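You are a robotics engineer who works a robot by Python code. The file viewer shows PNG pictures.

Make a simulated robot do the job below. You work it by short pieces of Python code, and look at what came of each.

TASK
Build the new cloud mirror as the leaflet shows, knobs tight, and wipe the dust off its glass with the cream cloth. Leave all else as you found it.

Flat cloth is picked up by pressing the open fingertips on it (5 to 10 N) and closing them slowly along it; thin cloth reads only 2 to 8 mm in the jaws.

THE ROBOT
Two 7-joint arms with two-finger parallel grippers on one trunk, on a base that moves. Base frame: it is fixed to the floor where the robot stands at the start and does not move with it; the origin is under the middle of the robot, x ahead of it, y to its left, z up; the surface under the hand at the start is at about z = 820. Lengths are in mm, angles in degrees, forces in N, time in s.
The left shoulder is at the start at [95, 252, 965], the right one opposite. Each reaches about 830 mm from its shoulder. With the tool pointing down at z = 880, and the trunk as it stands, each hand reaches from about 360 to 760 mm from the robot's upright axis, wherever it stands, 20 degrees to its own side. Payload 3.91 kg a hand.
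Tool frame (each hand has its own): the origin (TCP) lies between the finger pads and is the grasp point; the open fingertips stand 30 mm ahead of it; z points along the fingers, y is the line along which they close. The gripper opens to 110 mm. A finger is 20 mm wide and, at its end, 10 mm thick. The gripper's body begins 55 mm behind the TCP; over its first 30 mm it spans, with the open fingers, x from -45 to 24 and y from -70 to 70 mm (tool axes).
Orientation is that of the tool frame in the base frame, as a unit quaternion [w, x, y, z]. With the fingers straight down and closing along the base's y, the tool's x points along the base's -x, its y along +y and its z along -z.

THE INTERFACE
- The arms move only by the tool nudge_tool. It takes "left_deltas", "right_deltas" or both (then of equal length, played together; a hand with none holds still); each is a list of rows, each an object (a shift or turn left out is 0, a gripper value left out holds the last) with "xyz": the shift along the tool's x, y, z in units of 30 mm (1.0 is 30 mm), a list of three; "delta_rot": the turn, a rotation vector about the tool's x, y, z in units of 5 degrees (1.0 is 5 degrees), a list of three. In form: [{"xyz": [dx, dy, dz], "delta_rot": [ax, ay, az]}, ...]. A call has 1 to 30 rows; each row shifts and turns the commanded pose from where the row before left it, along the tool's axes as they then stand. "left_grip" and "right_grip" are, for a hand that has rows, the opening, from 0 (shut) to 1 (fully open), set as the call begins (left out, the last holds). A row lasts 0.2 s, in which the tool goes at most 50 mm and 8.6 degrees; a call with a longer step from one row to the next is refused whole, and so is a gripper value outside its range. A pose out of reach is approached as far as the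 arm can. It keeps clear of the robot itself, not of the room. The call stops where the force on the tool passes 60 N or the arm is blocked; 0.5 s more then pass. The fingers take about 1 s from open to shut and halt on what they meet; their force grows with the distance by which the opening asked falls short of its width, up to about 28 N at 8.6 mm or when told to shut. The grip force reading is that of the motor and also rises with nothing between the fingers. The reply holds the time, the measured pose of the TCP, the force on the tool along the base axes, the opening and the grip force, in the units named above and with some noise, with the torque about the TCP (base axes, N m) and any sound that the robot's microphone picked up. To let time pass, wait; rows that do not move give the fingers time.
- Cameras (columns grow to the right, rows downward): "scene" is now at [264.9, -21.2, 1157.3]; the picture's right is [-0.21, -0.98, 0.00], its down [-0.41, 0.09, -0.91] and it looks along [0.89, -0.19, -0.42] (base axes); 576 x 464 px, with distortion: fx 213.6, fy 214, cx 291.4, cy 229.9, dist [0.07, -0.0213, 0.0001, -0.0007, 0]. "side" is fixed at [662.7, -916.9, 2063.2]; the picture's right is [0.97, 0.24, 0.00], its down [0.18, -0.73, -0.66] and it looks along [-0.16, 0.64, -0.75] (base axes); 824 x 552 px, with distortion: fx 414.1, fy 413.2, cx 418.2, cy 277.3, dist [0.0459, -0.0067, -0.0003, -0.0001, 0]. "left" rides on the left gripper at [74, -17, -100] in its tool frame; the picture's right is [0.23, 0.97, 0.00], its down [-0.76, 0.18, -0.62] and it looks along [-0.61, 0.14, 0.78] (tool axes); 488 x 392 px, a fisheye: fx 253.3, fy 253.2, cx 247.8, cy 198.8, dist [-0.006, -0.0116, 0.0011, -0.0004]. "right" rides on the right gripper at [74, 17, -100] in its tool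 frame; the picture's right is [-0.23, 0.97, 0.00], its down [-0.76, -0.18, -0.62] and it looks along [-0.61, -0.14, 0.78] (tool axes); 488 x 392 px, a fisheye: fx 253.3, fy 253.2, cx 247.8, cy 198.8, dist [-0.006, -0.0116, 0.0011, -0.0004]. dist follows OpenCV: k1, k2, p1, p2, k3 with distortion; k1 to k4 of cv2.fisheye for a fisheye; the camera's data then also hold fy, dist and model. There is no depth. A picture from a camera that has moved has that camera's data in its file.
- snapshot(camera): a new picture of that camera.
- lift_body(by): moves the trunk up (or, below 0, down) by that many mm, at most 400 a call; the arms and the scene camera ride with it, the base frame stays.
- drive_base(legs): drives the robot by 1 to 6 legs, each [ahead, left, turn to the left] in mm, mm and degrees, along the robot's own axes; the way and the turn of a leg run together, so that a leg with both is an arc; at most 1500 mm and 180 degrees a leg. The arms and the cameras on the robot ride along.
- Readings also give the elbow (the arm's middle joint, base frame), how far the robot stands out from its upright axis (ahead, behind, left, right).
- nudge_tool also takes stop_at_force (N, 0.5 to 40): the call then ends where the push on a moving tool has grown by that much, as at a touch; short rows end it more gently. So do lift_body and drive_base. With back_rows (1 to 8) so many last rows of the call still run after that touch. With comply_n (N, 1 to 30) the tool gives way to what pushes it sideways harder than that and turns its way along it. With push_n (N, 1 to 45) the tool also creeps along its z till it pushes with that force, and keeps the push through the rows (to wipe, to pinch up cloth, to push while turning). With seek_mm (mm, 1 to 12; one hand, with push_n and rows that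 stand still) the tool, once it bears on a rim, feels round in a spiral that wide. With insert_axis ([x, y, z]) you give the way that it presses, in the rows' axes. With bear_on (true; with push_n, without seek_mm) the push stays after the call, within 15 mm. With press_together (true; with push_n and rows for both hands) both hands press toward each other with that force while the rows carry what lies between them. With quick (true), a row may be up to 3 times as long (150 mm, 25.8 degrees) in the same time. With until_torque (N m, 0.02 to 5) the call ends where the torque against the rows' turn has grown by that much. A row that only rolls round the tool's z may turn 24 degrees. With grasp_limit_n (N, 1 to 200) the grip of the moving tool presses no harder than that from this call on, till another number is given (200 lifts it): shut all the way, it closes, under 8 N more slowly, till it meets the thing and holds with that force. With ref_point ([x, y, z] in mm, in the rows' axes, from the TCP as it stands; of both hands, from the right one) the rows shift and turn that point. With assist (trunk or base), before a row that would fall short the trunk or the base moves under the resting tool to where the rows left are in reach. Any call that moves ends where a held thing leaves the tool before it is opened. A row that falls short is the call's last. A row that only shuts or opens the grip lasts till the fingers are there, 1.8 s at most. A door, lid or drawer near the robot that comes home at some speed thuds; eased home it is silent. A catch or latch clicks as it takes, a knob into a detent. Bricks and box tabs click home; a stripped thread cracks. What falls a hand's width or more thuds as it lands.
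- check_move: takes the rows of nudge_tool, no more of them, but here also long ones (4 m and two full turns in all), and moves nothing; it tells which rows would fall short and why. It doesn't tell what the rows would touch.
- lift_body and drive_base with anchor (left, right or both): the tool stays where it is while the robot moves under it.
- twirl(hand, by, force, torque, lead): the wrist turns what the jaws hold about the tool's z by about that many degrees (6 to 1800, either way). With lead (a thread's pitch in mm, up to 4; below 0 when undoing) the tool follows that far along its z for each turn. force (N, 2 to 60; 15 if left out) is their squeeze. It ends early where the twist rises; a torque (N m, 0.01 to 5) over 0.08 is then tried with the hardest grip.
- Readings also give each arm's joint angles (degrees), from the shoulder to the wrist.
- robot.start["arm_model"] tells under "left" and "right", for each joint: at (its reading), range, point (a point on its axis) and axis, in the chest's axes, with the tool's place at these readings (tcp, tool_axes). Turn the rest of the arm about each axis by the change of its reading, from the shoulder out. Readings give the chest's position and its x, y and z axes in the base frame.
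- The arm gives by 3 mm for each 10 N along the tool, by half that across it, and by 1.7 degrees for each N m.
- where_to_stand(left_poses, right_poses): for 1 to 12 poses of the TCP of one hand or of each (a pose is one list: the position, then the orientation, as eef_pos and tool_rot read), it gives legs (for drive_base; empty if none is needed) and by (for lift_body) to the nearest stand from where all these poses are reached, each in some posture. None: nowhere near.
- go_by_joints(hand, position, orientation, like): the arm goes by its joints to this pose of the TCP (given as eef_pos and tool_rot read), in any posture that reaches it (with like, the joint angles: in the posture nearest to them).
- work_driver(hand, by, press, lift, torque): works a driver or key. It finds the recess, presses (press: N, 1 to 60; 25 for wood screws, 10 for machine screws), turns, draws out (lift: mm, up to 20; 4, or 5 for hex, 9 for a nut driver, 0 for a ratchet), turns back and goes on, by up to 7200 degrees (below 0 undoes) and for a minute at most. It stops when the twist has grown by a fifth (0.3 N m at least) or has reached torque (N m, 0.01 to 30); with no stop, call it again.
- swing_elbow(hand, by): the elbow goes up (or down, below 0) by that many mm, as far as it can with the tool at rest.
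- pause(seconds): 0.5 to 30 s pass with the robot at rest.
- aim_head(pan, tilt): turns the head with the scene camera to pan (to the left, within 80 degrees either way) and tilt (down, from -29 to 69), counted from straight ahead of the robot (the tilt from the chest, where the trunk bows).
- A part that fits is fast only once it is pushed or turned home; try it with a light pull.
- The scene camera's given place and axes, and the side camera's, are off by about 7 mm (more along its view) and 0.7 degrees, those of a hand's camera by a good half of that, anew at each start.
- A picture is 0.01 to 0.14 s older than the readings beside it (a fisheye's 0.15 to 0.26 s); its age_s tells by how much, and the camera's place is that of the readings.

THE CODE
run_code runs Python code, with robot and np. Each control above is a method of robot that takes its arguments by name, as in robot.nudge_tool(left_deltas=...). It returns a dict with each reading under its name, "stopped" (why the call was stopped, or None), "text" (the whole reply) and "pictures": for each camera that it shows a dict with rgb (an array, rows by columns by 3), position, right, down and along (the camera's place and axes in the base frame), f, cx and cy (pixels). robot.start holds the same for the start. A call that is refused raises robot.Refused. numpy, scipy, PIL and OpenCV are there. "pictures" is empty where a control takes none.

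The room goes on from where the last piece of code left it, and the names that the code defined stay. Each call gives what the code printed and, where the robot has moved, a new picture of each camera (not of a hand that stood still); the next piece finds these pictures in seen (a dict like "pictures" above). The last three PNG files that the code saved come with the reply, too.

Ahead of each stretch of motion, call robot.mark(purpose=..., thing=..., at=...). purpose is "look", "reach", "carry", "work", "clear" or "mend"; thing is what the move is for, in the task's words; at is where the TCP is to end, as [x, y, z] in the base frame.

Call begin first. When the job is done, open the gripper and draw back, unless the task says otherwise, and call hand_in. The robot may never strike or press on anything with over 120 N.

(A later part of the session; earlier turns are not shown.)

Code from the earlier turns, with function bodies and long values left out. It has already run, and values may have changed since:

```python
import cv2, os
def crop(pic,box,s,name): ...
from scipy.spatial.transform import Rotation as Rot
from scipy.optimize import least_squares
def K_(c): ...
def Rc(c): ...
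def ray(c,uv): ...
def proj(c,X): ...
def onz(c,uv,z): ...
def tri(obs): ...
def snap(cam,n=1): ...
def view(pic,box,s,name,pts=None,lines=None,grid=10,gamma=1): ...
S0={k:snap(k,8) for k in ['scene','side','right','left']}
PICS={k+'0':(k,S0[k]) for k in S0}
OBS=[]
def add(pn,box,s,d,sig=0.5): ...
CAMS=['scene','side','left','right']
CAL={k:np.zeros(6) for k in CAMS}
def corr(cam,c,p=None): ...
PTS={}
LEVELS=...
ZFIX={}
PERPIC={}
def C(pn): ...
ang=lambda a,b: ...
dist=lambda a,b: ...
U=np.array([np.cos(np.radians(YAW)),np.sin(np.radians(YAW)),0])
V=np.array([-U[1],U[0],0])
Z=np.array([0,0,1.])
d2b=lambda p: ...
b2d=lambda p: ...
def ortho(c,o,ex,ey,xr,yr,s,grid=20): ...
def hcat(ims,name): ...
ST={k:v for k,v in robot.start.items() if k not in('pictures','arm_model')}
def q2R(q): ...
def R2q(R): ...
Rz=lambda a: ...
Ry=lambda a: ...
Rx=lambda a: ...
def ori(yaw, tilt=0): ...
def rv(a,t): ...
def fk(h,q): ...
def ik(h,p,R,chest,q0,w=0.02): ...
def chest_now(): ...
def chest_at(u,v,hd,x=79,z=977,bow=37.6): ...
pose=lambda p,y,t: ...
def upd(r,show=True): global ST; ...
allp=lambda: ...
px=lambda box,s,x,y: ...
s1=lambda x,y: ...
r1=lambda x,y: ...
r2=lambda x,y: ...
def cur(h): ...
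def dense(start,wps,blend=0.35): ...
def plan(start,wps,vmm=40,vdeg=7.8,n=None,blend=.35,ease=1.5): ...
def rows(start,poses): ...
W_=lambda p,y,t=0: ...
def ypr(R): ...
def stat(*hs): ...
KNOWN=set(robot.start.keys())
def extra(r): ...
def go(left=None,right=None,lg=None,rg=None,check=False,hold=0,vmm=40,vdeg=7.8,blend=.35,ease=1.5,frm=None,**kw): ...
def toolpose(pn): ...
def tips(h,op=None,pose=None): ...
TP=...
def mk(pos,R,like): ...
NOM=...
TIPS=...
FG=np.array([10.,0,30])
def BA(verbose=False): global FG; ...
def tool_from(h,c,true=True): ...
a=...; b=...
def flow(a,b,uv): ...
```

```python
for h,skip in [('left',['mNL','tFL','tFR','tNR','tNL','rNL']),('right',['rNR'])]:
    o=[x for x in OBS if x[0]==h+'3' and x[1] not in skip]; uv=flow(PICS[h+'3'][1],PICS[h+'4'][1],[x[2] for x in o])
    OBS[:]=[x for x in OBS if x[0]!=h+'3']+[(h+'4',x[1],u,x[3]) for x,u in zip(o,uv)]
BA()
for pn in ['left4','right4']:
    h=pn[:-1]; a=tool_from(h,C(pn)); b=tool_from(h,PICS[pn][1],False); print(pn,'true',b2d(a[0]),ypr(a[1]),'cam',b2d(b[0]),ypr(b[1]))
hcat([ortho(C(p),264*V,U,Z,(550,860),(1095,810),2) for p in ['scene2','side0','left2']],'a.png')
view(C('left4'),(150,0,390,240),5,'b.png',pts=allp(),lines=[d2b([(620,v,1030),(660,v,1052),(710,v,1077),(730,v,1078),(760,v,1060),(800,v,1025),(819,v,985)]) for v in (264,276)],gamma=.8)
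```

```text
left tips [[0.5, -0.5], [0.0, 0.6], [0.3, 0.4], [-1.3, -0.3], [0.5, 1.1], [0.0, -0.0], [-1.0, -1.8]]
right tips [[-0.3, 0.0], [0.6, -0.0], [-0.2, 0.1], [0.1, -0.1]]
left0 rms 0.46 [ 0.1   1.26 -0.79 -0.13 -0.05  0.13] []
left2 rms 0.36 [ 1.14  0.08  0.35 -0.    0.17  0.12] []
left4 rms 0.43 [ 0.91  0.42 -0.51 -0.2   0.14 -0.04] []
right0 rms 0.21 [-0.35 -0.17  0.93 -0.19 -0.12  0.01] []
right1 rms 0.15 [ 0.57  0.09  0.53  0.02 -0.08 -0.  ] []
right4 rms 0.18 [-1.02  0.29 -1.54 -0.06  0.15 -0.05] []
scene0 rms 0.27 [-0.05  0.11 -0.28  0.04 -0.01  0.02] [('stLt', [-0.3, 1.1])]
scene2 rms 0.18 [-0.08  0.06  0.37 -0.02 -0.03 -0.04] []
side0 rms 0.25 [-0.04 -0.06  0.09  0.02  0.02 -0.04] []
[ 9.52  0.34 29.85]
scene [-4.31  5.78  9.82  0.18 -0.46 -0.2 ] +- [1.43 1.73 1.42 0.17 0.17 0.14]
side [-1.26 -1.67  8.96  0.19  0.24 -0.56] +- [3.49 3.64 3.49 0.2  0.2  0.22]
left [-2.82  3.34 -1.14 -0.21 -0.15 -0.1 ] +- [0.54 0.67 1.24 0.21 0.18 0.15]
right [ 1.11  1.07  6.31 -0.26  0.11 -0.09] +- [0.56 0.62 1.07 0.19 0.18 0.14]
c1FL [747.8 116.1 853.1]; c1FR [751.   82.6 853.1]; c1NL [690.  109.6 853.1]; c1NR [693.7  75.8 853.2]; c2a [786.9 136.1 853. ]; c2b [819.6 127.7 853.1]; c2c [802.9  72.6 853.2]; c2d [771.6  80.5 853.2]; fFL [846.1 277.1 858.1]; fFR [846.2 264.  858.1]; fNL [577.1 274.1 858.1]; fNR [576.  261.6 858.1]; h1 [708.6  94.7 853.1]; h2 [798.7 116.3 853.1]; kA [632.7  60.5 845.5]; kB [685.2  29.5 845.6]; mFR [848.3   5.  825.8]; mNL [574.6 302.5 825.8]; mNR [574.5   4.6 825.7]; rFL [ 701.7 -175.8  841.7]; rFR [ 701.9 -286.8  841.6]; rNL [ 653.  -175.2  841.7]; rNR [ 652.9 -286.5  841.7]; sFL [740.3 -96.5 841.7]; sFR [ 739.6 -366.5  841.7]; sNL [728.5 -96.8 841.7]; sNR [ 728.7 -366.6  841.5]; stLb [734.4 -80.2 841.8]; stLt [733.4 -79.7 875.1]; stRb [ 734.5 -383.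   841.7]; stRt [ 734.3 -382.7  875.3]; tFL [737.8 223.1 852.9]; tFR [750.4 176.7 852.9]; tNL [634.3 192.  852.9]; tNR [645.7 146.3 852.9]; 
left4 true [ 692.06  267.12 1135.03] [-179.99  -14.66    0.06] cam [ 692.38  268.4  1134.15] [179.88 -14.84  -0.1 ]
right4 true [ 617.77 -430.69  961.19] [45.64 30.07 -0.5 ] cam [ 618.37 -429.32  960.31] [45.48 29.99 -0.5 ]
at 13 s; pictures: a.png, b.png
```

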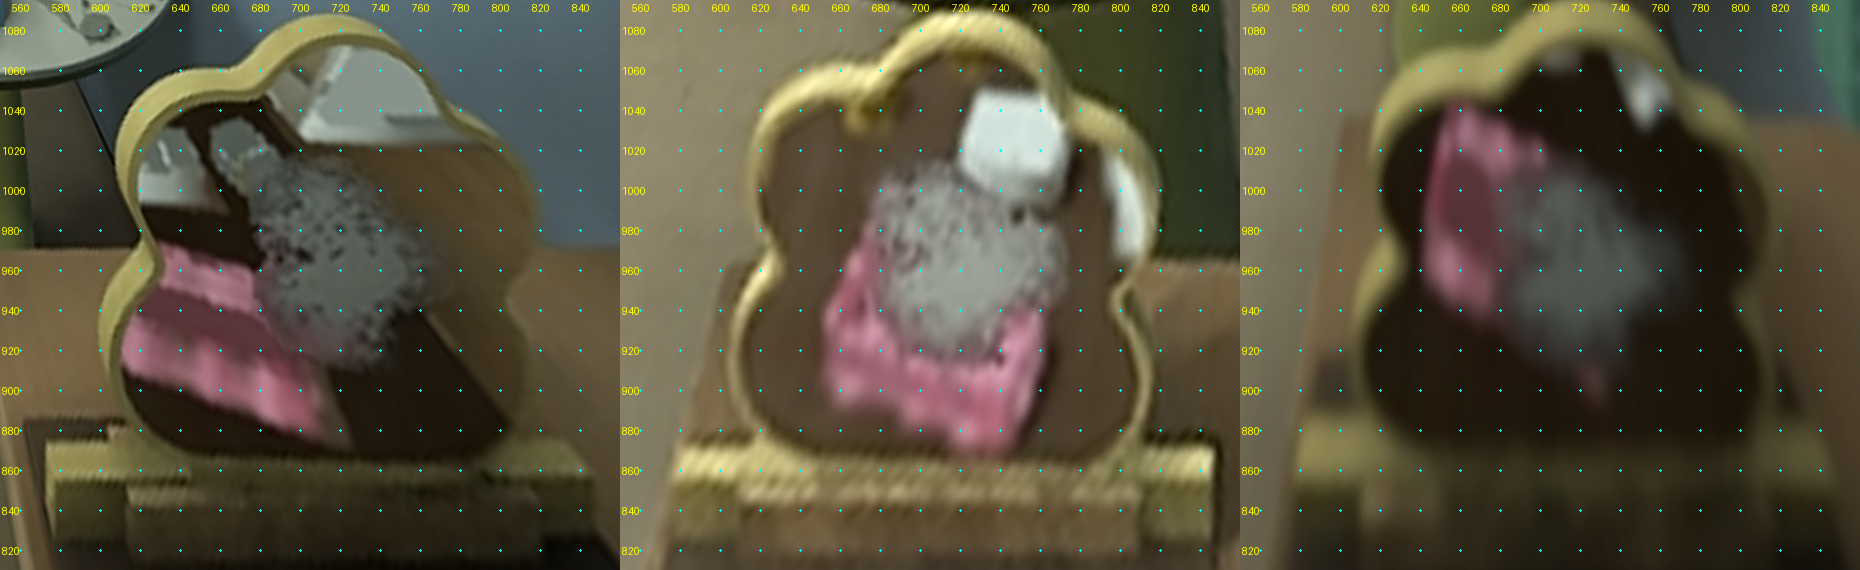

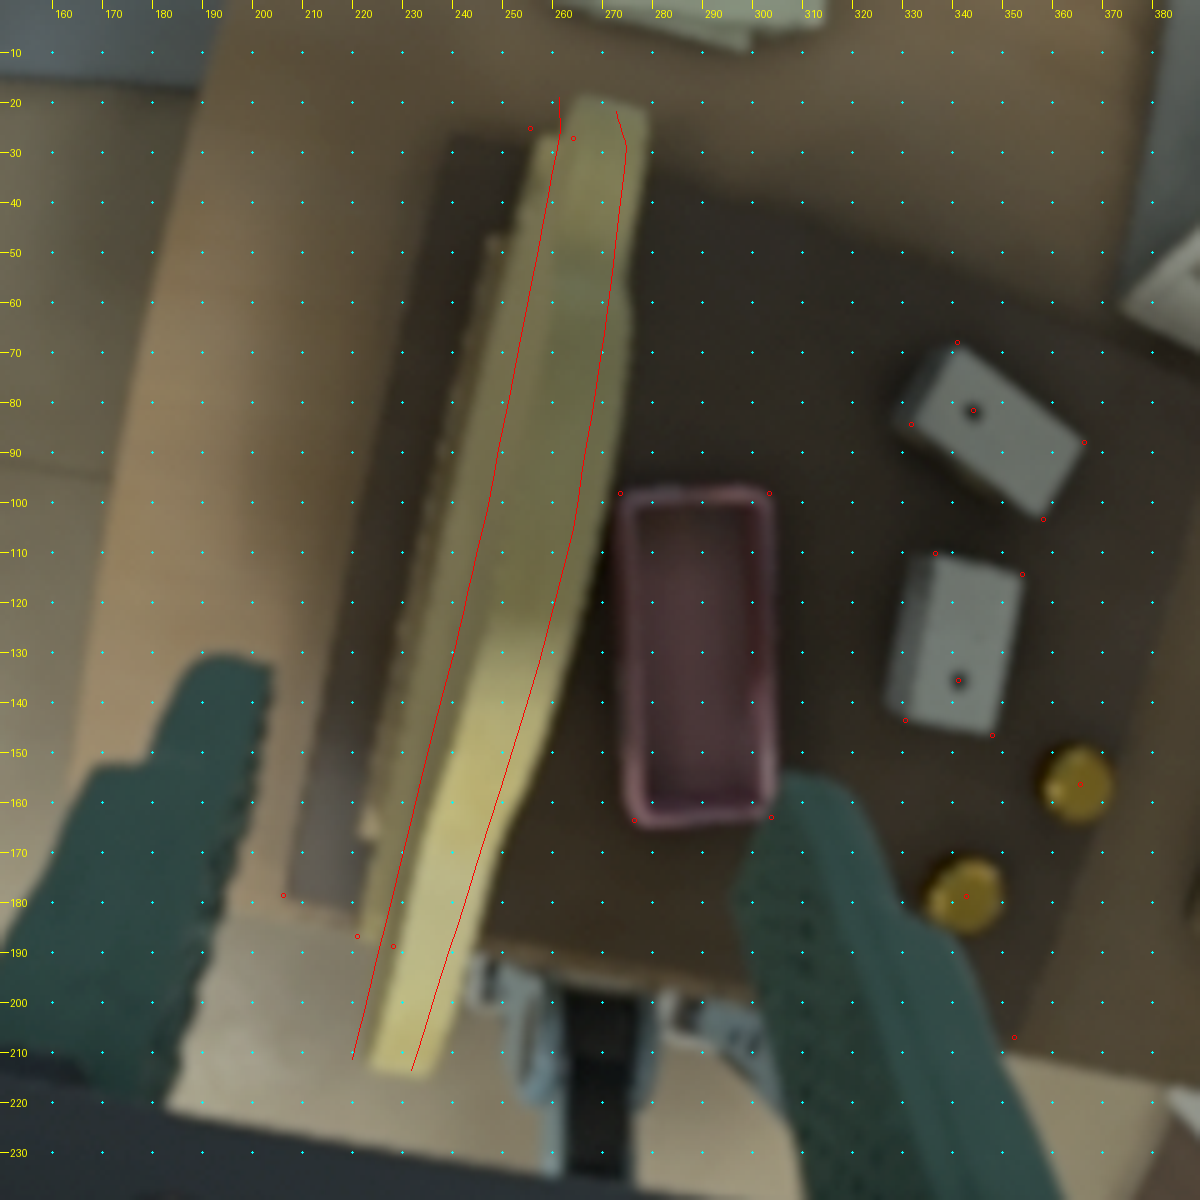

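```python
def rel(h,d=(0,0,0),rot=(0,0,0),about=None,base=None):
    p,R=base or cur(h); Q=Rot.from_rotvec(np.radians(d2b(rot))).as_matrix()
    a=p if about is None else d2b(about)
    return a+Q@(p-a)+d2b(d),Q@R
def grip(h,mm,n=1,**kw):
    r=upd(robot.nudge_tool(**{h+'_deltas':[{'xyz':[0,0,0]}]*n,h+'_grip':mm/110},**kw),False); extra(r); stat(h); return r
go([rel('left',(19,-.2,-69))],lg=40,vmm=22)
grip('left',0)
```

```text
5 rows t 14.0 stopped: None {"left joints allow a turn about the tool's z of": [230.0, -110.0]}
left uvz [ 711.5  267.3 1063.5] yaw,tilt,roll [179.99 -14.87  -0.07] F [-0.6 -0.3 -0.8] T [0.04 0.   0.  ] open 40.6 0.0 q [ 144.   66. -107.  127.  -87.   83.   60.] elbow [ 483.  517. 1235.]
t 14.8 stopped: None {'left_mean force': [0.18, -0.08, 0.19], 'right_mean force': [0.02, 0.19, 0.02], "left joints allow a turn about the tool's z of": [230.0, -110.0]}
left uvz [ 711.6  267.5 1063.5] yaw,tilt,roll [179.97 -14.74  -0.17] F [ 0.4  0.8 -0.5] T [0.04 0.   0.  ] open 11.9 27.9 q [ 144.   66. -107.  127.  -87.   84.   60.] elbow [ 483.  517. 1235.]
at 15 s; pictures: scene, left, side
```

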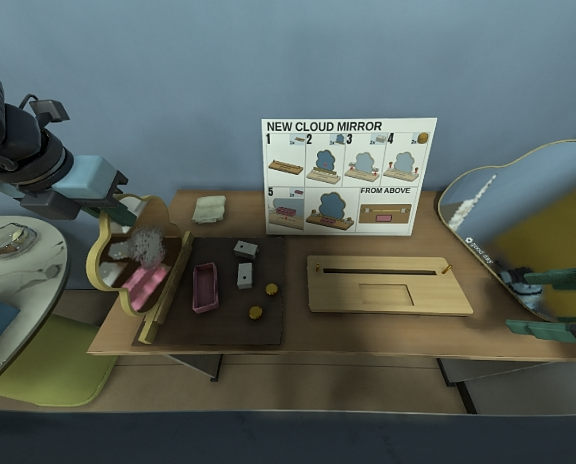

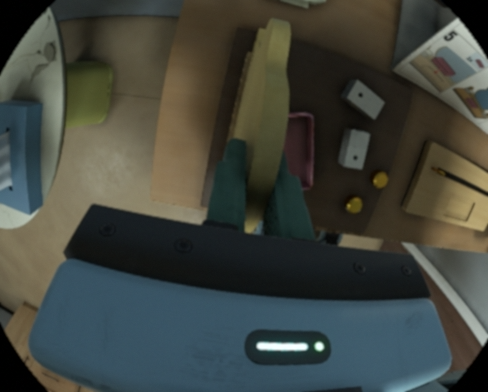

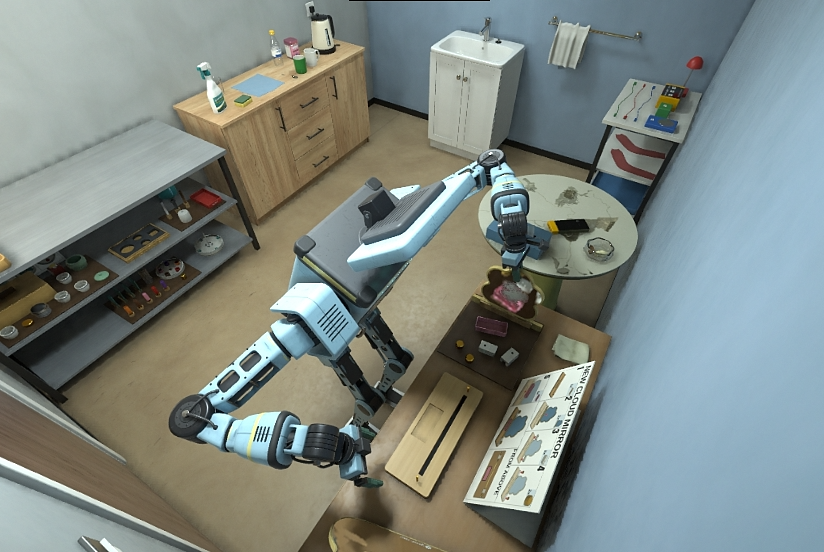

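```python
def cur(h):
    return tool_from(h,robot.snapshot(camera=h)['pictures'][h],False)
def stat(*hs):
    for h in hs or ('left','right'):
        p,R=cur(h); print(h,'uvz',b2d(p).round(1),'(read',b2d(ST[h+'_eef_pos']).round(1),') ypr',ypr(R).round(2),'F',b2d(ST[h+'_force']).round(1),'T',b2d(ST[h+'_torque']).round(2),'open',ST[h+'_opening'],ST[h+'_grasp_force'],'q',np.round(ST[h+'_joint angles']),'elbow',b2d(ST[h+'_elbow']).round())
def extra(r):
    print('t',r.get('time'),'stopped:',r.get('stopped'),{k:(b2d(v).round(2).tolist() if 'mean force' in k else v) for k,v in r.items() if k not in KNOWN})
stat('left'); G0=cur('left')
for k in ['scene','left']: PICS[k+'5']=(k,snap(k,3))
robot.mark(purpose='carry',thing='new cloud mirror',at=d2b([734,-231.6,1066]).round().tolist())
go([rel('left',(0,0,75))],vmm=16,hold=2)
for k in ['scene','left']: PICS[k+'6']=(k,snap(k,3))
view(C('scene6'),(40,140,240,360),5,'a.png')
```

```text
left uvz [ 711.5  266.3 1066.5] (read [ 711.6  267.5 1063.5] ) ypr [179.88 -14.79  -0.15] F [ 0.4  0.8 -0.5] T [0.04 0.   0.  ] open 11.9 27.9 q [ 144.   66. -107.  127.  -87.   84.   60.] elbow [ 483.  517. 1235.]
6 rows t 16.5 stopped: None {'left_mean force': [0.68, 0.17, -4.61], 'right_mean force': [-0.16, 0.12, -0.15], "left joints allow a turn about the tool's z of": [230.0, -110.0]}
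left uvz [ 713.3  266.8 1140.9] (read [ 712.8  267.9 1139.3] ) ypr [179.94 -14.96  -0.15] F [-0.2  0.2 -5.6] T [-0.01 -0.01 -0.03] open 11.9 28.6 q [ 150.   63. -102.  121.  -78.   91.   57.] elbow [ 478.  509. 1263.]
at 17 s; pictures: scene, left, side, a.png
```

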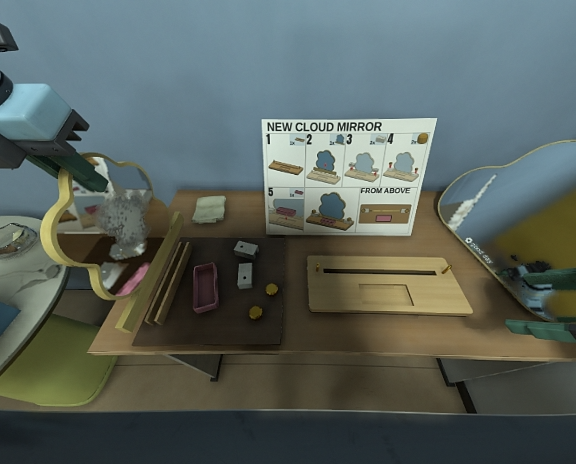

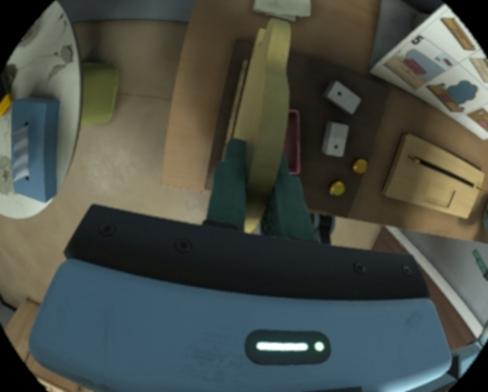

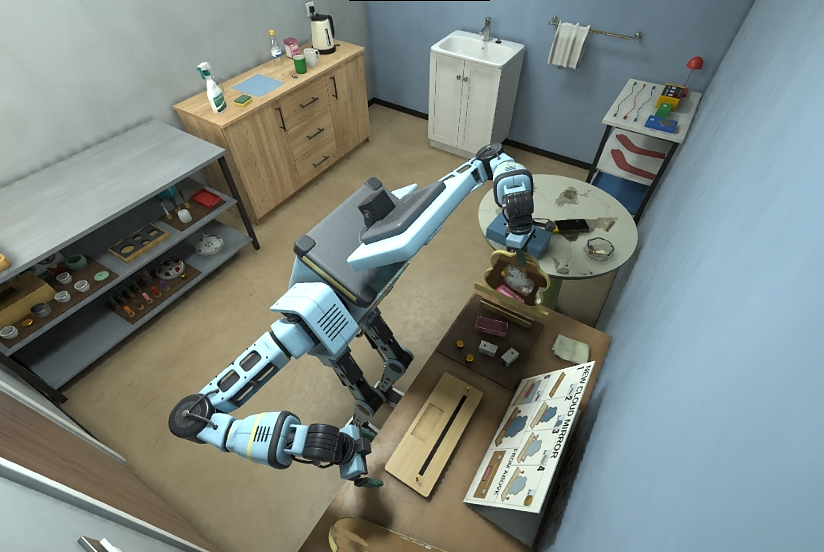

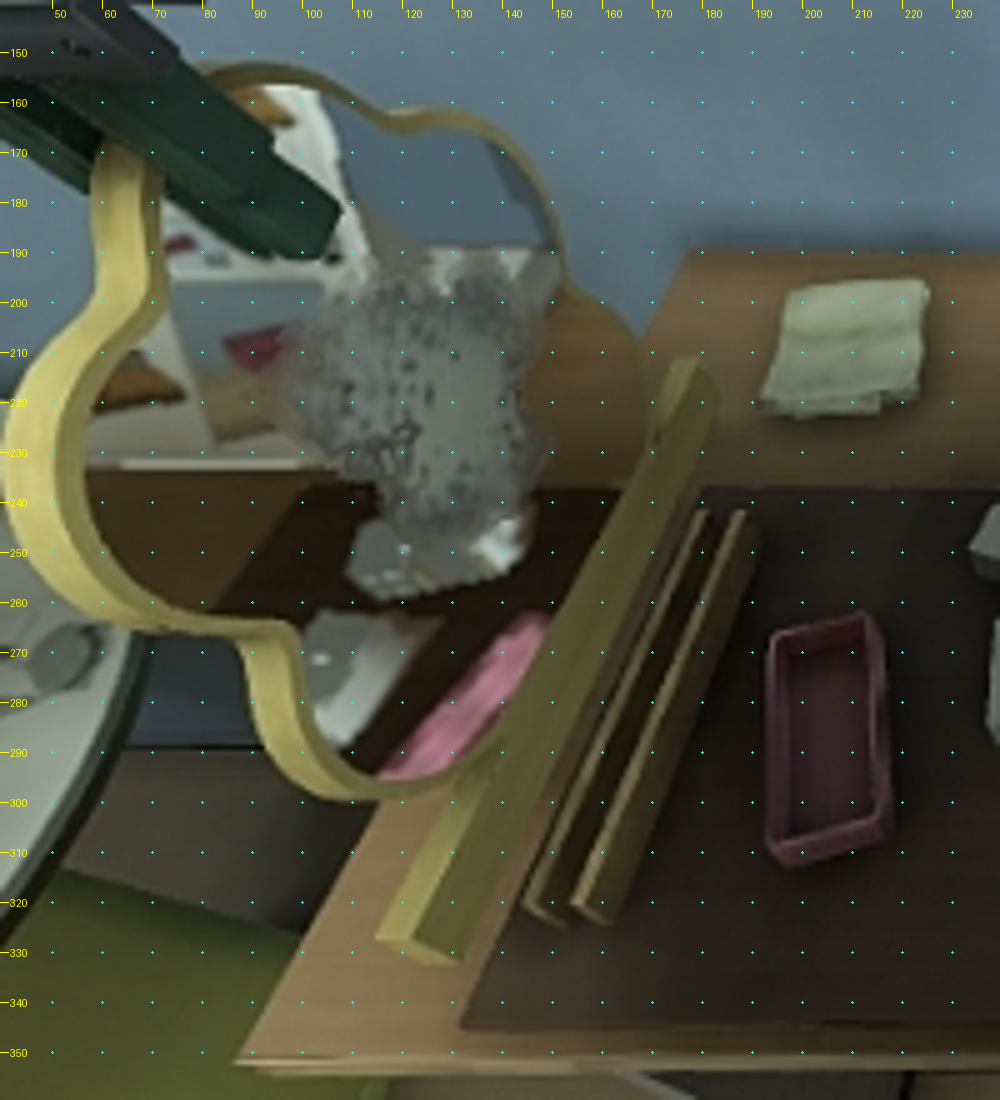

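```python
LW=[W_((728,0,1143),112,-14.85),W_((734.3,-231.6,1143),89.95,-14.85),W_((734.3,-231.6,1091),89.95,-14.85)]
kw=dict(vmm=32,vdeg=6,blend=[.4,(.12,.5)],ease=2.5)
r=go(LW,check=True,**kw)
if 'every row' in r['text']:
    go(LW,hold=2,**kw)
    for k in ['scene','left','right','side']: PICS[k+'7']=(k,snap(k,4))
    SL=[[PTS[n] for n in ['sFL','sFR','sNR','sNL','sFL']]]
    view(C('scene7'),(295,220,480,320),8,'a.png',lines=SL)
    view(C('right7'),(180,110,390,240),7,'b.png',lines=SL)
    view(C('left7'),(180,0,380,220),6,'c.png',lines=SL)
```

```text
22 rows: left hand would fall short: row 20 (row 20: the arm would meet the robot's body; short by 29.0 mm and 2.0 degrees; the last pose is in reach with the trunk moved by 50.0 mm; with assist the robot looks for a place from which the rows are in reach)
at 17 s; pictures: scene, side
```

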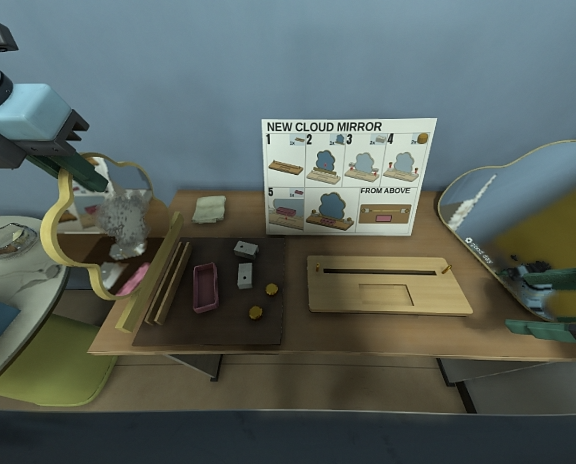

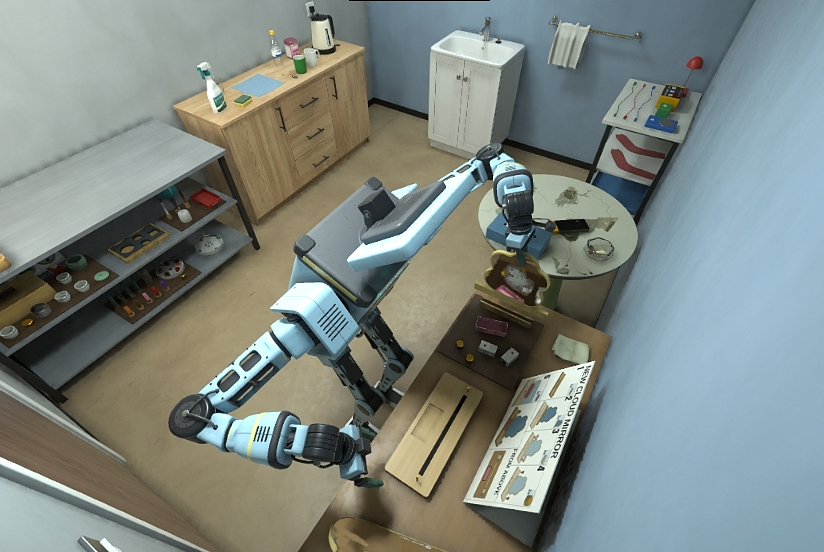

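```python
LP=[((734.3,-231.6,1143),90,-15),((734.3,-240,1060),90,-15),((798,120,860),74,-30),((734,-70,920),90,-30),((734,-70,900),150,-30),((734,-70,900),30,-30),((677,-231,880),90,-20)]
RP=[((705,95,860),6,18),((705,95,930),6,18),((685,30,860),30,18),((734,-390,920),90,18),((734,-390,900),150,18),((734,-390,900),30,18)]
print(robot.where_to_stand(left_poses=[pose(*a) for a in LP[:2]])['text'])
print(robot.where_to_stand(left_poses=[pose(*a) for a in LP],right_poses=[pose(*a) for a in RP])['text'])
for v in (-170,-190,-210,-220):
    go([W_((728,0,1143),112,-14.85),W_((734.3,v,1143),89.95,-14.85),W_((734.3,v,1060),89.95,-14.85)],check=True,**kw)
go(right=[W_((620,-100,960),25,25),W_((705,95,930),6,18),W_((705,95,860),6,18)],check=True)
go(right=[W_((620,-100,960),45,25),W_((685,30,930),45,18),W_((685,30,860),45,18)],check=True)
q,e,pts=ik('left',*W_((734.3,-231.6,1091),90,-15),chest_now(),np.array([130,0,-80,80,-80,80,0.])); print(q,e,b2d(pts))
```

```text
legs: [[75.0, -75.0, 0.0]]
by: 0.0
legs: [[150.0, 75.0, 0.0], [0.0, 0.0, -15.0]]
by: 0.0
21 rows: every row is in reach
21 rows: every row is in reach
22 rows: every row is in reach
22 rows: every row is in reach
17 rows: right hand would fall short: row 3, 4, 5, 6, 7, 8, 9, 10, 11, 12, 13, 14, 15 (row 3: joint 4 at its end (1 is at the shoulder); short by 17.0 mm and 1.0 degrees; another posture of the arm reaches the last pose; with assist the robot looks for a place from which the rows are in reach)
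15 rows: right hand would fall short: row 3, 4, 5, 6, 7, 8, 9 (row 3: joint 4 at its end (1 is at the shoulder); short by 5.0 mm and 0.0 degrees; another posture of the arm reaches the last pose; with assist the robot looks for a place from which the rows are in reach)
[128.72 -15.19 -88.56  61.78 -73.15  79.86 -12.69] 0.031144274670057193 [[ 336.34  154.73 1163.59]
 [ 336.08  224.73 1163.58]
 [ 429.41  198.89 1187.9 ]
 [ 639.52  109.76 1243.33]
 [ 689.06   21.   1258.13]
 [ 734.3  -182.33 1274.6 ]
 [ 734.32 -196.57 1221.43]]
at 17 s; pictures: scene, side
```

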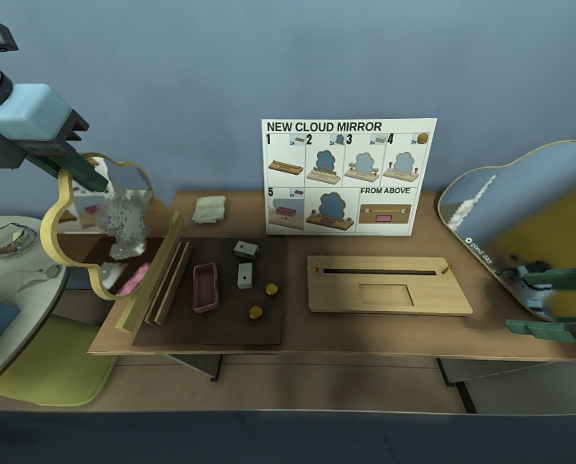

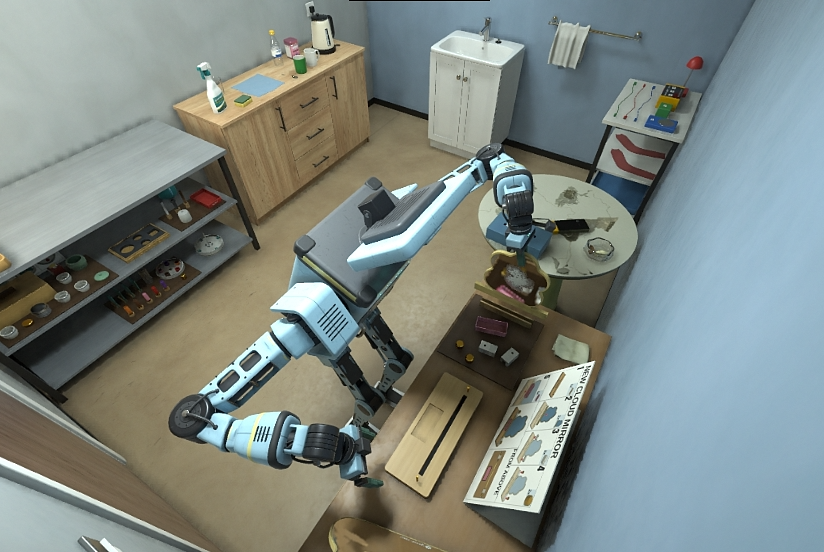

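```python
extra(upd(robot.lift_body(by=70,anchor='both'),False)); stat(); print(b2d(ST['chest position']),ST['chest axes'])
r=go(LW,check=True,**kw)
r2_=go(LW[:1]+[W_((734.3,-240,1143),89.95,-14.85),W_((734.3,-240,1060),89.95,-14.85)],check=True,**kw)
if 'every row' in r['text']:
    go(LW,hold=2,**kw)
    for k in ['scene','left','right','side']: PICS[k+'7']=(k,snap(k,4))
    SL=[[PTS[n] for n in ['sFL','sFR','sNR','sNL','sFL']]]
    view(C('scene7'),(295,220,480,320),8,'a.png',lines=SL)
    view(C('right7'),(180,110,390,240),7,'b.png',lines=SL)
    view(C('left7'),(180,0,380,220),6,'c.png',lines=SL)
```

```text
t 18.3 stopped: None {}
left uvz [ 714.8  266.5 1139.7] (read [ 713.6  267.8 1139.5] ) ypr [179.92 -14.82  -0.08] F [ 0.3  0.6 -4.2] T [ 0.04 -0.02  0.01] open 11.9 28.1 q [ 134.   61. -114.  119.  -87.   78.   56.] elbow [ 465.  503. 1332.]
right uvz [ 618.6 -429.5  959. ] (read [ 619.5 -430.8  958. ] ) ypr [45.35 29.69 -0.16] F [ 1.3 -0.6  0.3] T [ 0.01  0.01 -0.03] open 109.9 0.0 q [-40.  77.  34. 124.  84. -52. -23.] elbow [ 270. -608. 1185.]
[ 281.63  -27.23 1247.  ] [[0.9349, -0.2892, -0.2056], [0.2955, 0.9553, -0.0002], [0.1964, -0.0606, 0.9786]]
22 rows: every row is in reach
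23 rows: left hand would fall short: row 20 (row 20: the arm would meet the robot's body; short by 15.0 mm and 1.0 degrees; no clear posture reaches the last pose from here; it does with the base 100.0 mm ahead and 0.0 to the left; it does with the tool turned by [-13.0, -7.0, 3.0] degrees about the base axes; with assist the robot looks for a place from which the rows are in reach)
22 rows t 22.8 stopped: None {'left hand out of reach, approached as far as the arm can': "row 20 (row 20: the arm would meet the robot's body; short by 9.0 mm and 1.0 degrees)", "left joints allow a turn about the tool's z of": [150.0, 0.0]}
left uvz [ 735.6 -224.6 1133.9] (read [ 733.6 -224.5 1132.1] ) ypr [ 90.87 -14.86  -0.17] F [-0.4  0.7 -5.6] T [ 0.    0.   -0.04] open 11.9 27.7 q [115. -16. -95.  56. -70.  76. -19.] elbow [ 605.  104. 1309.]
at 23 s; pictures: scene, left, side, a.png, b.png, c.png
```

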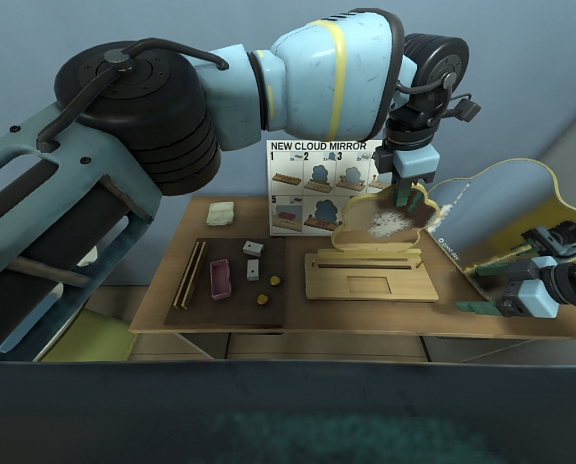

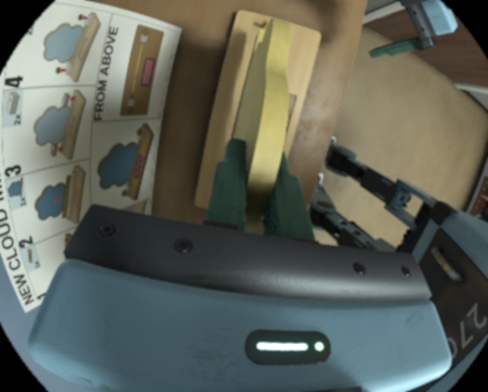

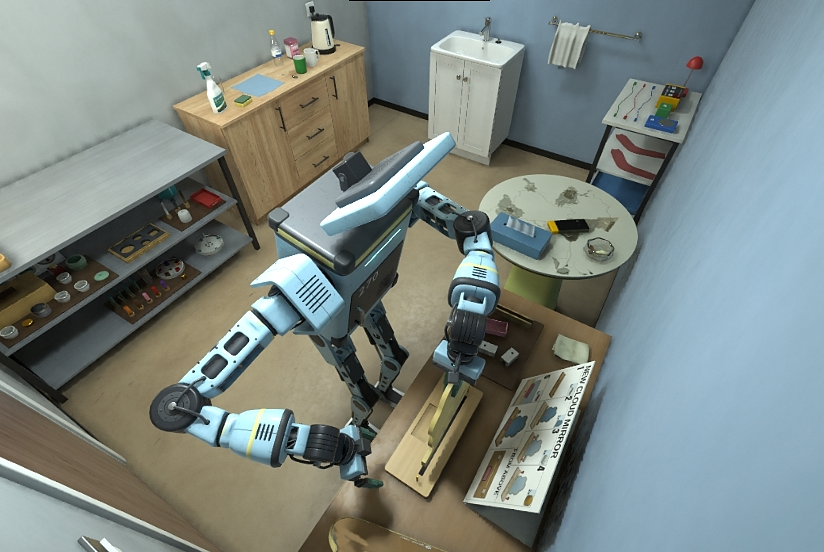

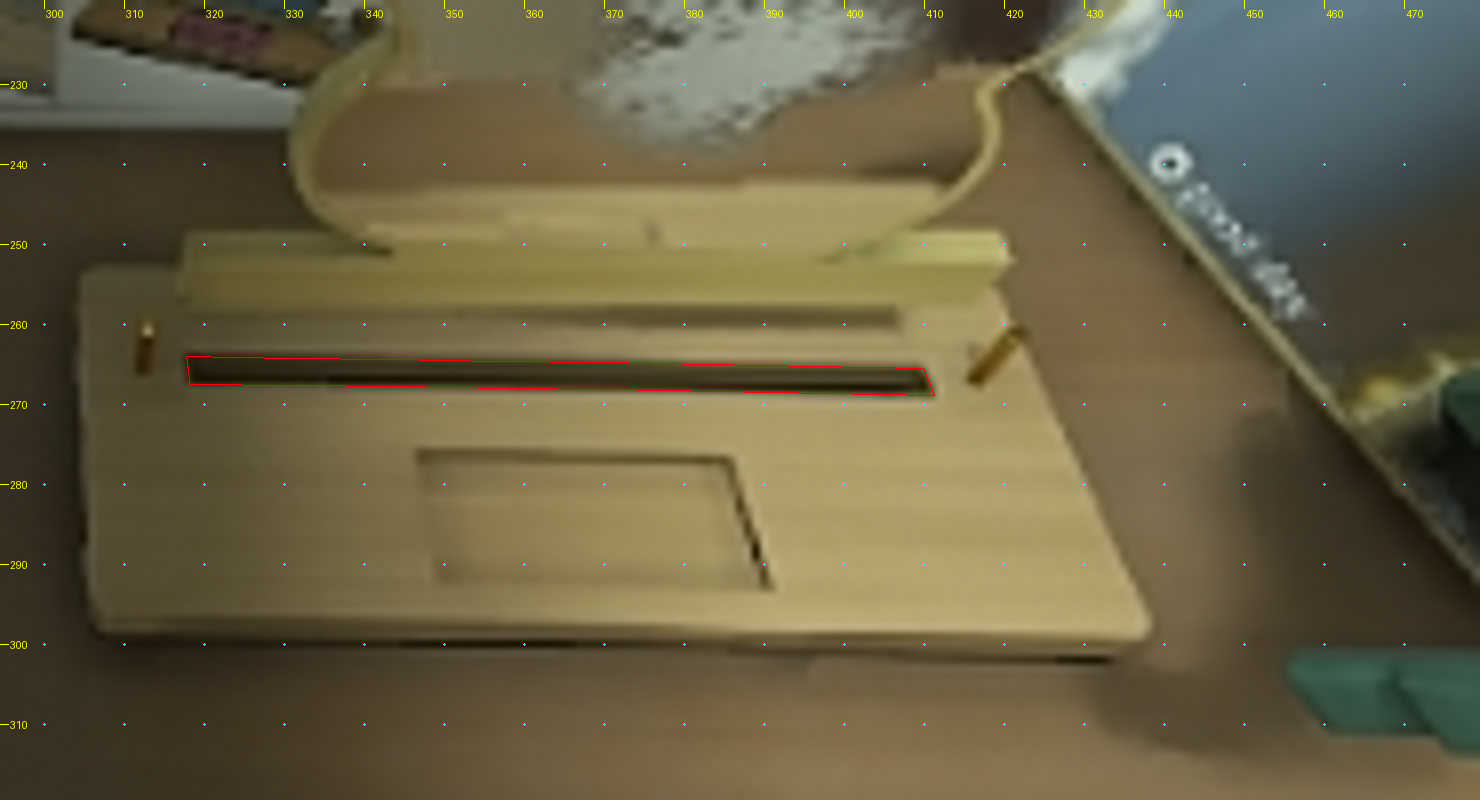

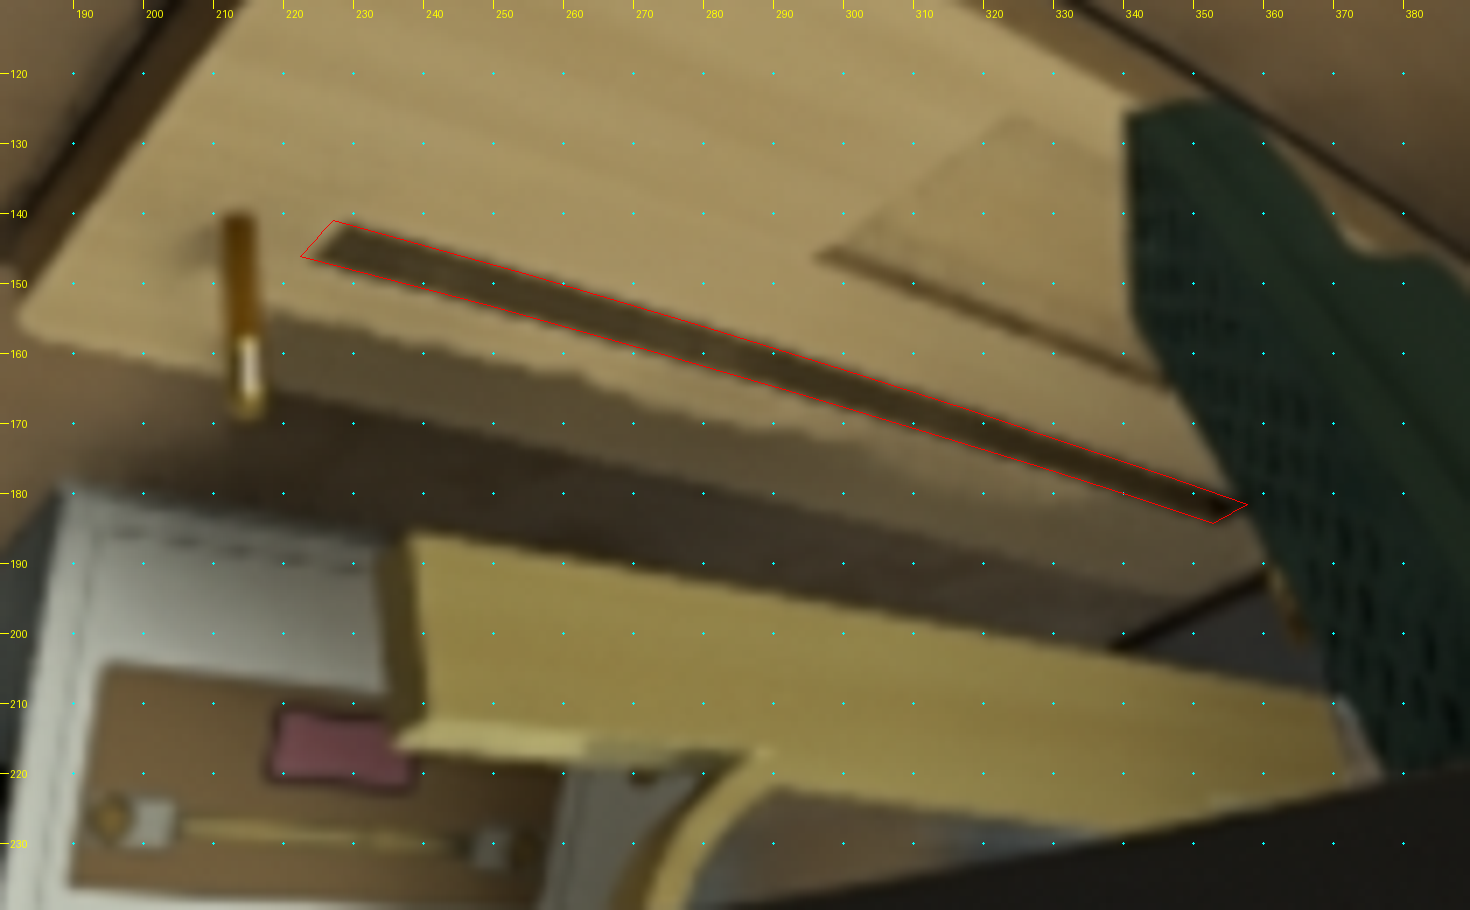

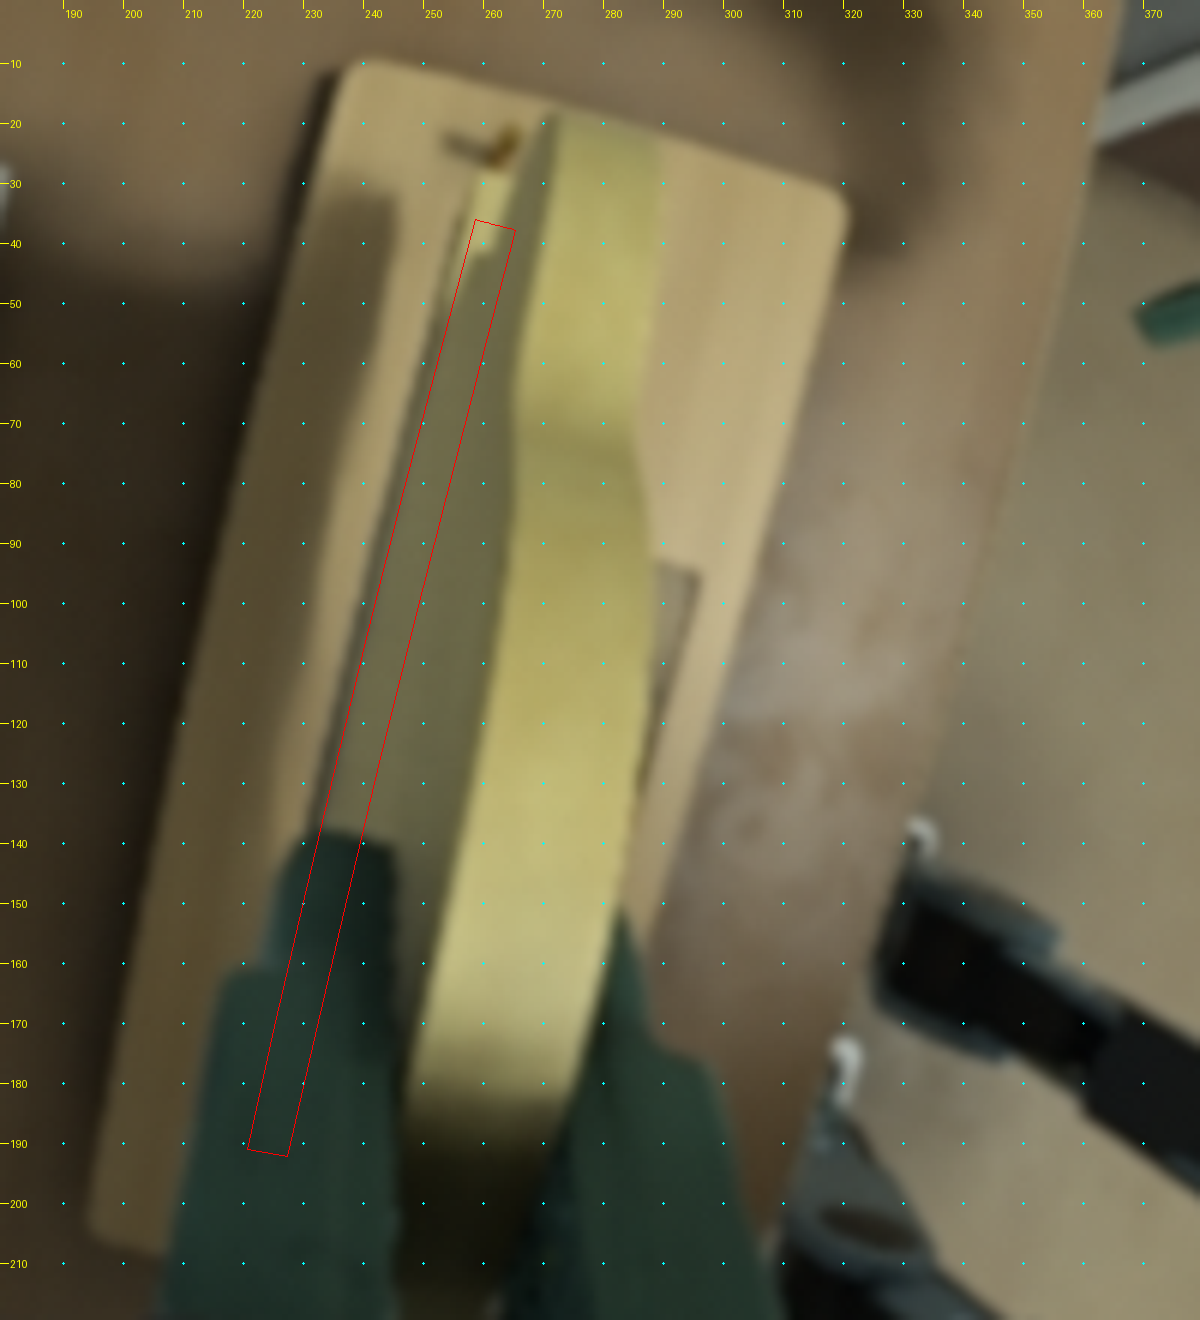

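```python
MO=np.array([(-68,858),(-95,878),(-106,915),(-101,945),(-88,962),(-96,1000),(-90,1030),(-70,1048),(-36,1051),(-20,1070),(12,1078),(40,1066),(58,1036),(90,1022),(108,990),(105,962),(92,944),(104,910),(97,878),(75,858)],float)
MOd=np.vstack([np.linspace(MO[i],MO[i+1],5) for i in range(len(MO)-1)])
MP=np.c_[np.full(len(MOd),734.3),-231.6-MOd[:,0],MOd[:,1]]
def segd(a,b,P=MP):
    t=np.clip((P-a)@(b-a)/((b-a)@(b-a)),0,1); return np.linalg.norm(a+t[:,None]*(b-a)-P,axis=1).min()
LP2=[((734.3,-240,1060),90,-15),((798,120,860),74,-30),((734,-70,920),90,-30),((734,-70,895),150,-30),((734,-70,895),30,-30),((677,-231,875),90,-25),((633,70,855),90,-30),((690,185,860),196,-25),((965,248,855),90,0)]
RP2=[((703,95,858),6,18),((703,95,930),6,18),((680,25,855),45,18),((734,-390,920),90,18),((734,-390,895),140,18),((734,-390,895),20,18),((630,-231,930),45,18)]
for u,v in [(340,-28),(360,-28),(380,-28)]:
    ch=chest_at(u,v,0,1,1247,11.9); print(u,v)
    for h,PP,q0 in [('left',LP2,[115,10,-95,90,-70,70,0]),('right',RP2,[90,20,-95,100,84,-60,0])]:
        for p,y,t in PP:
            q,e,pts=ik(h,d2b(p),ori(y,t),ch,np.array(q0,float)); P_=b2d(pts); print(' ',h,p,y,t,q.round(0),round(e,1),P_[3].round(0),'clear',round(segd(P_[3],P_[5])),round(segd(P_[1],P_[3])))
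```

```text
340 -28
  left (734.3, -240, 1060) 90 -15 [104. -14. -93.  70. -85.  73.  -6.] 0.0 [ 675.  112. 1254.] clear 174 343
  left (798, 120, 860) 74 -30 [ 71.  39. -82.  85. -84.  63. -69.] 0.0 [ 602.  410. 1106.] clear 359 543
  left (734, -70, 920) 90 -30 [  78.   22.  -89.  102. -107.   57.  -12.] 0.0 [ 653.  321. 1114.] clear 175 477
  left (734, -70, 895) 150 -30 [  84.   14. -105.  108. -143.   69.   78.] 0.0 [ 672.  276. 1134.] clear 148 435
  left (734, -70, 895) 30 -30 [ 83.   8. -94.  73. -76.  76. -90.] 0.0 [ 675.  242. 1131.] clear 148 402
  left (677, -231, 875) 90 -25 [  75.   -7.  -95.   80. -116.   59.    0.] 0.0 [ 650.  154. 1092.] clear 58 313
  left (633, 70, 855) 90 -30 [  51.   48.  -77.  123. -122.   58.  -20.] 0.0 [ 522.  451. 1058.] clear 318 562
  left (690, 185, 860) 196 -25 [  71.   49. -101.  128. -152.   83.  105.] 0.0 [ 565.  456. 1116.] clear 324 562
  left (965, 248, 855) 90 0 [ 84.  15. -89.  27. -95.  72. -78.] 0.0 [ 673.  282. 1140.] clear 419 442
  right (703, 95, 858) 6 18 [ 72.  -6. -96.  86.  42. -86.  90.] 0.0 [ 643. -218. 1076.] clear 91 91
  right (703, 95, 930) 6 18 [ 87.  -6. -99.  93.  57. -85.  97.] 0.0 [ 676. -215. 1154.] clear 100 100
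  right (680, 25, 855) 45 18 [ 69.  13. -94. 106.  42. -77.  51.] 0.0 [ 637. -324. 1061.] clear 96 104
  right (734, -390, 920) 90 18 [ 62.  72. -67. 106.  91. -69. -61.] 0.0 [ 467. -588. 1170.] clear 149 384
  right (734, -390, 895) 140 18 [  75.   64.  -83.   96.   94.  -80. -111.] 0.0 [ 518. -565. 1166.] clear 127 349
  right (734, -390, 895) 20 18 [ 49.  74. -61. 118.  59. -60.  26.] 0.0 [ 443. -592. 1157.] clear 117 393
  right (630, -231, 930) 45 18 [ 62.  64. -79. 142.  49. -73.  34.] 0.0 [ 496. -566. 1135.] clear 152 351
360 -28
  left (734.3, -240, 1060) 90 -15 [105. -14. -93.  75. -86.  72.  -2.] 0.0 [ 696.  115. 1256.] clear 174 344
  left (798, 120, 860) 74 -30 [ 70.  41. -82.  90. -86.  63. -66.] 0.0 [ 612.  421. 1104.] clear 359 539
  left (734, -70, 920) 90 -30 [  77.   23.  -89.  106. -110.   58.   -8.] 0.0 [ 670.  326. 1110.] clear 175 475
  left (734, -70, 895) 150 -30 [  84.   14. -106.  112. -144.   71.   81.] 0.0 [ 692.  275. 1133.] clear 148 431
  left (734, -70, 895) 30 -30 [ 82.  10. -95.  79. -77.  75. -86.] 0.0 [ 693.  252. 1128.] clear 148 408
  left (677, -231, 875) 90 -25 [  74.   -7.  -96.   84. -119.   60.    4.] 0.0 [ 669.  155. 1088.] clear 58 309
  left (633, 70, 855) 90 -30 [  48.   48.  -76.  127. -125.   59.  -18.] 0.0 [ 529.  454. 1051.] clear 318 551
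  left (690, 185, 860) 196 -25 [  70.   50. -101.  131. -154.   85.  107.] 0.0 [ 578.  459. 1112.] clear 324 550
  left (965, 248, 855) 90 0 [ 84.  23. -91.  43. -95.  72. -69.] 0.0 [ 683.  326. 1143.] clear 439 480
  right (703, 95, 858) 6 18 [ 72.  -6. -97.  89.  42. -87.  93.] 0.0 [ 662. -217. 1074.] clear 73 73
  right (703, 95, 930) 6 18 [  87.   -7. -100.   96.   57.  -86.  101.] 0.0 [ 696. -212. 1154.] clear 90 90
  right (680, 25, 855) 45 18 [ 68.  13. -95. 109.  41. -78.  54.] 0.0 [ 655. -324. 1058.] clear 81 86
  right (734, -390, 920) 90 18 [ 59.  75. -65. 110.  90. -68. -60.] 0.0 [ 472. -594. 1174.] clear 149 375
  right (734, -390, 895) 140 18 [  72.   66.  -81.  100.   93.  -79. -109.] 0.0 [ 523. -573. 1168.] clear 127 346
  right (734, -390, 895) 20 18 [ 45.  76. -59. 121.  58. -59.  28.] 0.0 [ 450. -597. 1164.] clear 117 381
  right (630, -231, 930) 45 18 [ 69.  65. -88. 144.  49. -70.  37.] 7.8 [ 521. -569. 1152.] clear 142 340
380 -28
  left (734.3, -240, 1060) 90 -15 [105. -14. -93.  79. -87.  72.   2.] 0.0 [ 717.  117. 1258.] clear 174 345
  left (798, 120, 860) 74 -30 [ 68.  43. -81.  95. -88.  62. -63.] 0.0 [ 622.  431. 1102.] clear 359 532
  left (734, -70, 920) 90 -30 [  76.   24.  -90.  109. -113.   59.   -5.] 0.0 [ 686.  329. 1105.] clear 175 473
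  left (734, -70, 895) 150 -30 [  84.   13. -108.  115. -146.   74.   84.] 0.0 [ 713.  271. 1133.] clear 148 426
  left (734, -70, 895) 30 -30 [ 82.  11. -95.  84. -79.  73. -82.] 0.0 [ 711.  260. 1125.] clear 148 414
  left (677, -231, 875) 90 -25 [  73.   -7.  -97.   87. -121.   61.    8.] 0.0 [ 686.  156. 1084.] clear 58 306
  left (633, 70, 855) 90 -30 [  44.   49.  -74.  130. -128.   61.  -17.] 0.0 [ 535.  457. 1044.] clear 318 539
  left (690, 185, 860) 196 -25 [  68.   50. -102.  134. -157.   87.  109.] 0.0 [ 592.  462. 1107.] clear 324 539
  left (965, 248, 855) 90 0 [ 84.  28. -92.  54. -97.  72. -63.] 0.0 [ 693.  353. 1145.] clear 446 495
  right (703, 95, 858) 6 18 [ 71.  -6. -98.  92.  41. -89.  96.] 0.0 [ 680. -216. 1070.] clear 55 55
  right (703, 95, 930) 6 18 [  87.   -7. -101.   99.   56.  -88.  104.] 0.0 [ 715. -209. 1154.] clear 85 85
  right (680, 25, 855) 45 18 [ 68.  12. -97. 111.  39. -80.  57.] 0.0 [ 673. -323. 1055.] clear 65 68
  right (734, -390, 920) 90 18 [ 54.  78. -62. 114.  89. -67. -59.] 0.0 [ 477. -599. 1180.] clear 149 364
  right (734, -390, 895) 140 18 [  70.   69.  -80.  105.   92.  -78. -107.] 0.0 [ 528. -580. 1170.] clear 127 342
  right (734, -390, 895) 20 18 [ 40.  79. -56. 125.  56. -58.  30.] 0.0 [ 457. -602. 1172.] clear 117 368
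  right (630, -231, 930) 45 18 [ 76.  65. -98. 144.  50. -67.  39.] 21.6 [ 549. -569. 1166.] clear 125 326
at 23 s; pictures: none, as the robot has not moved
```

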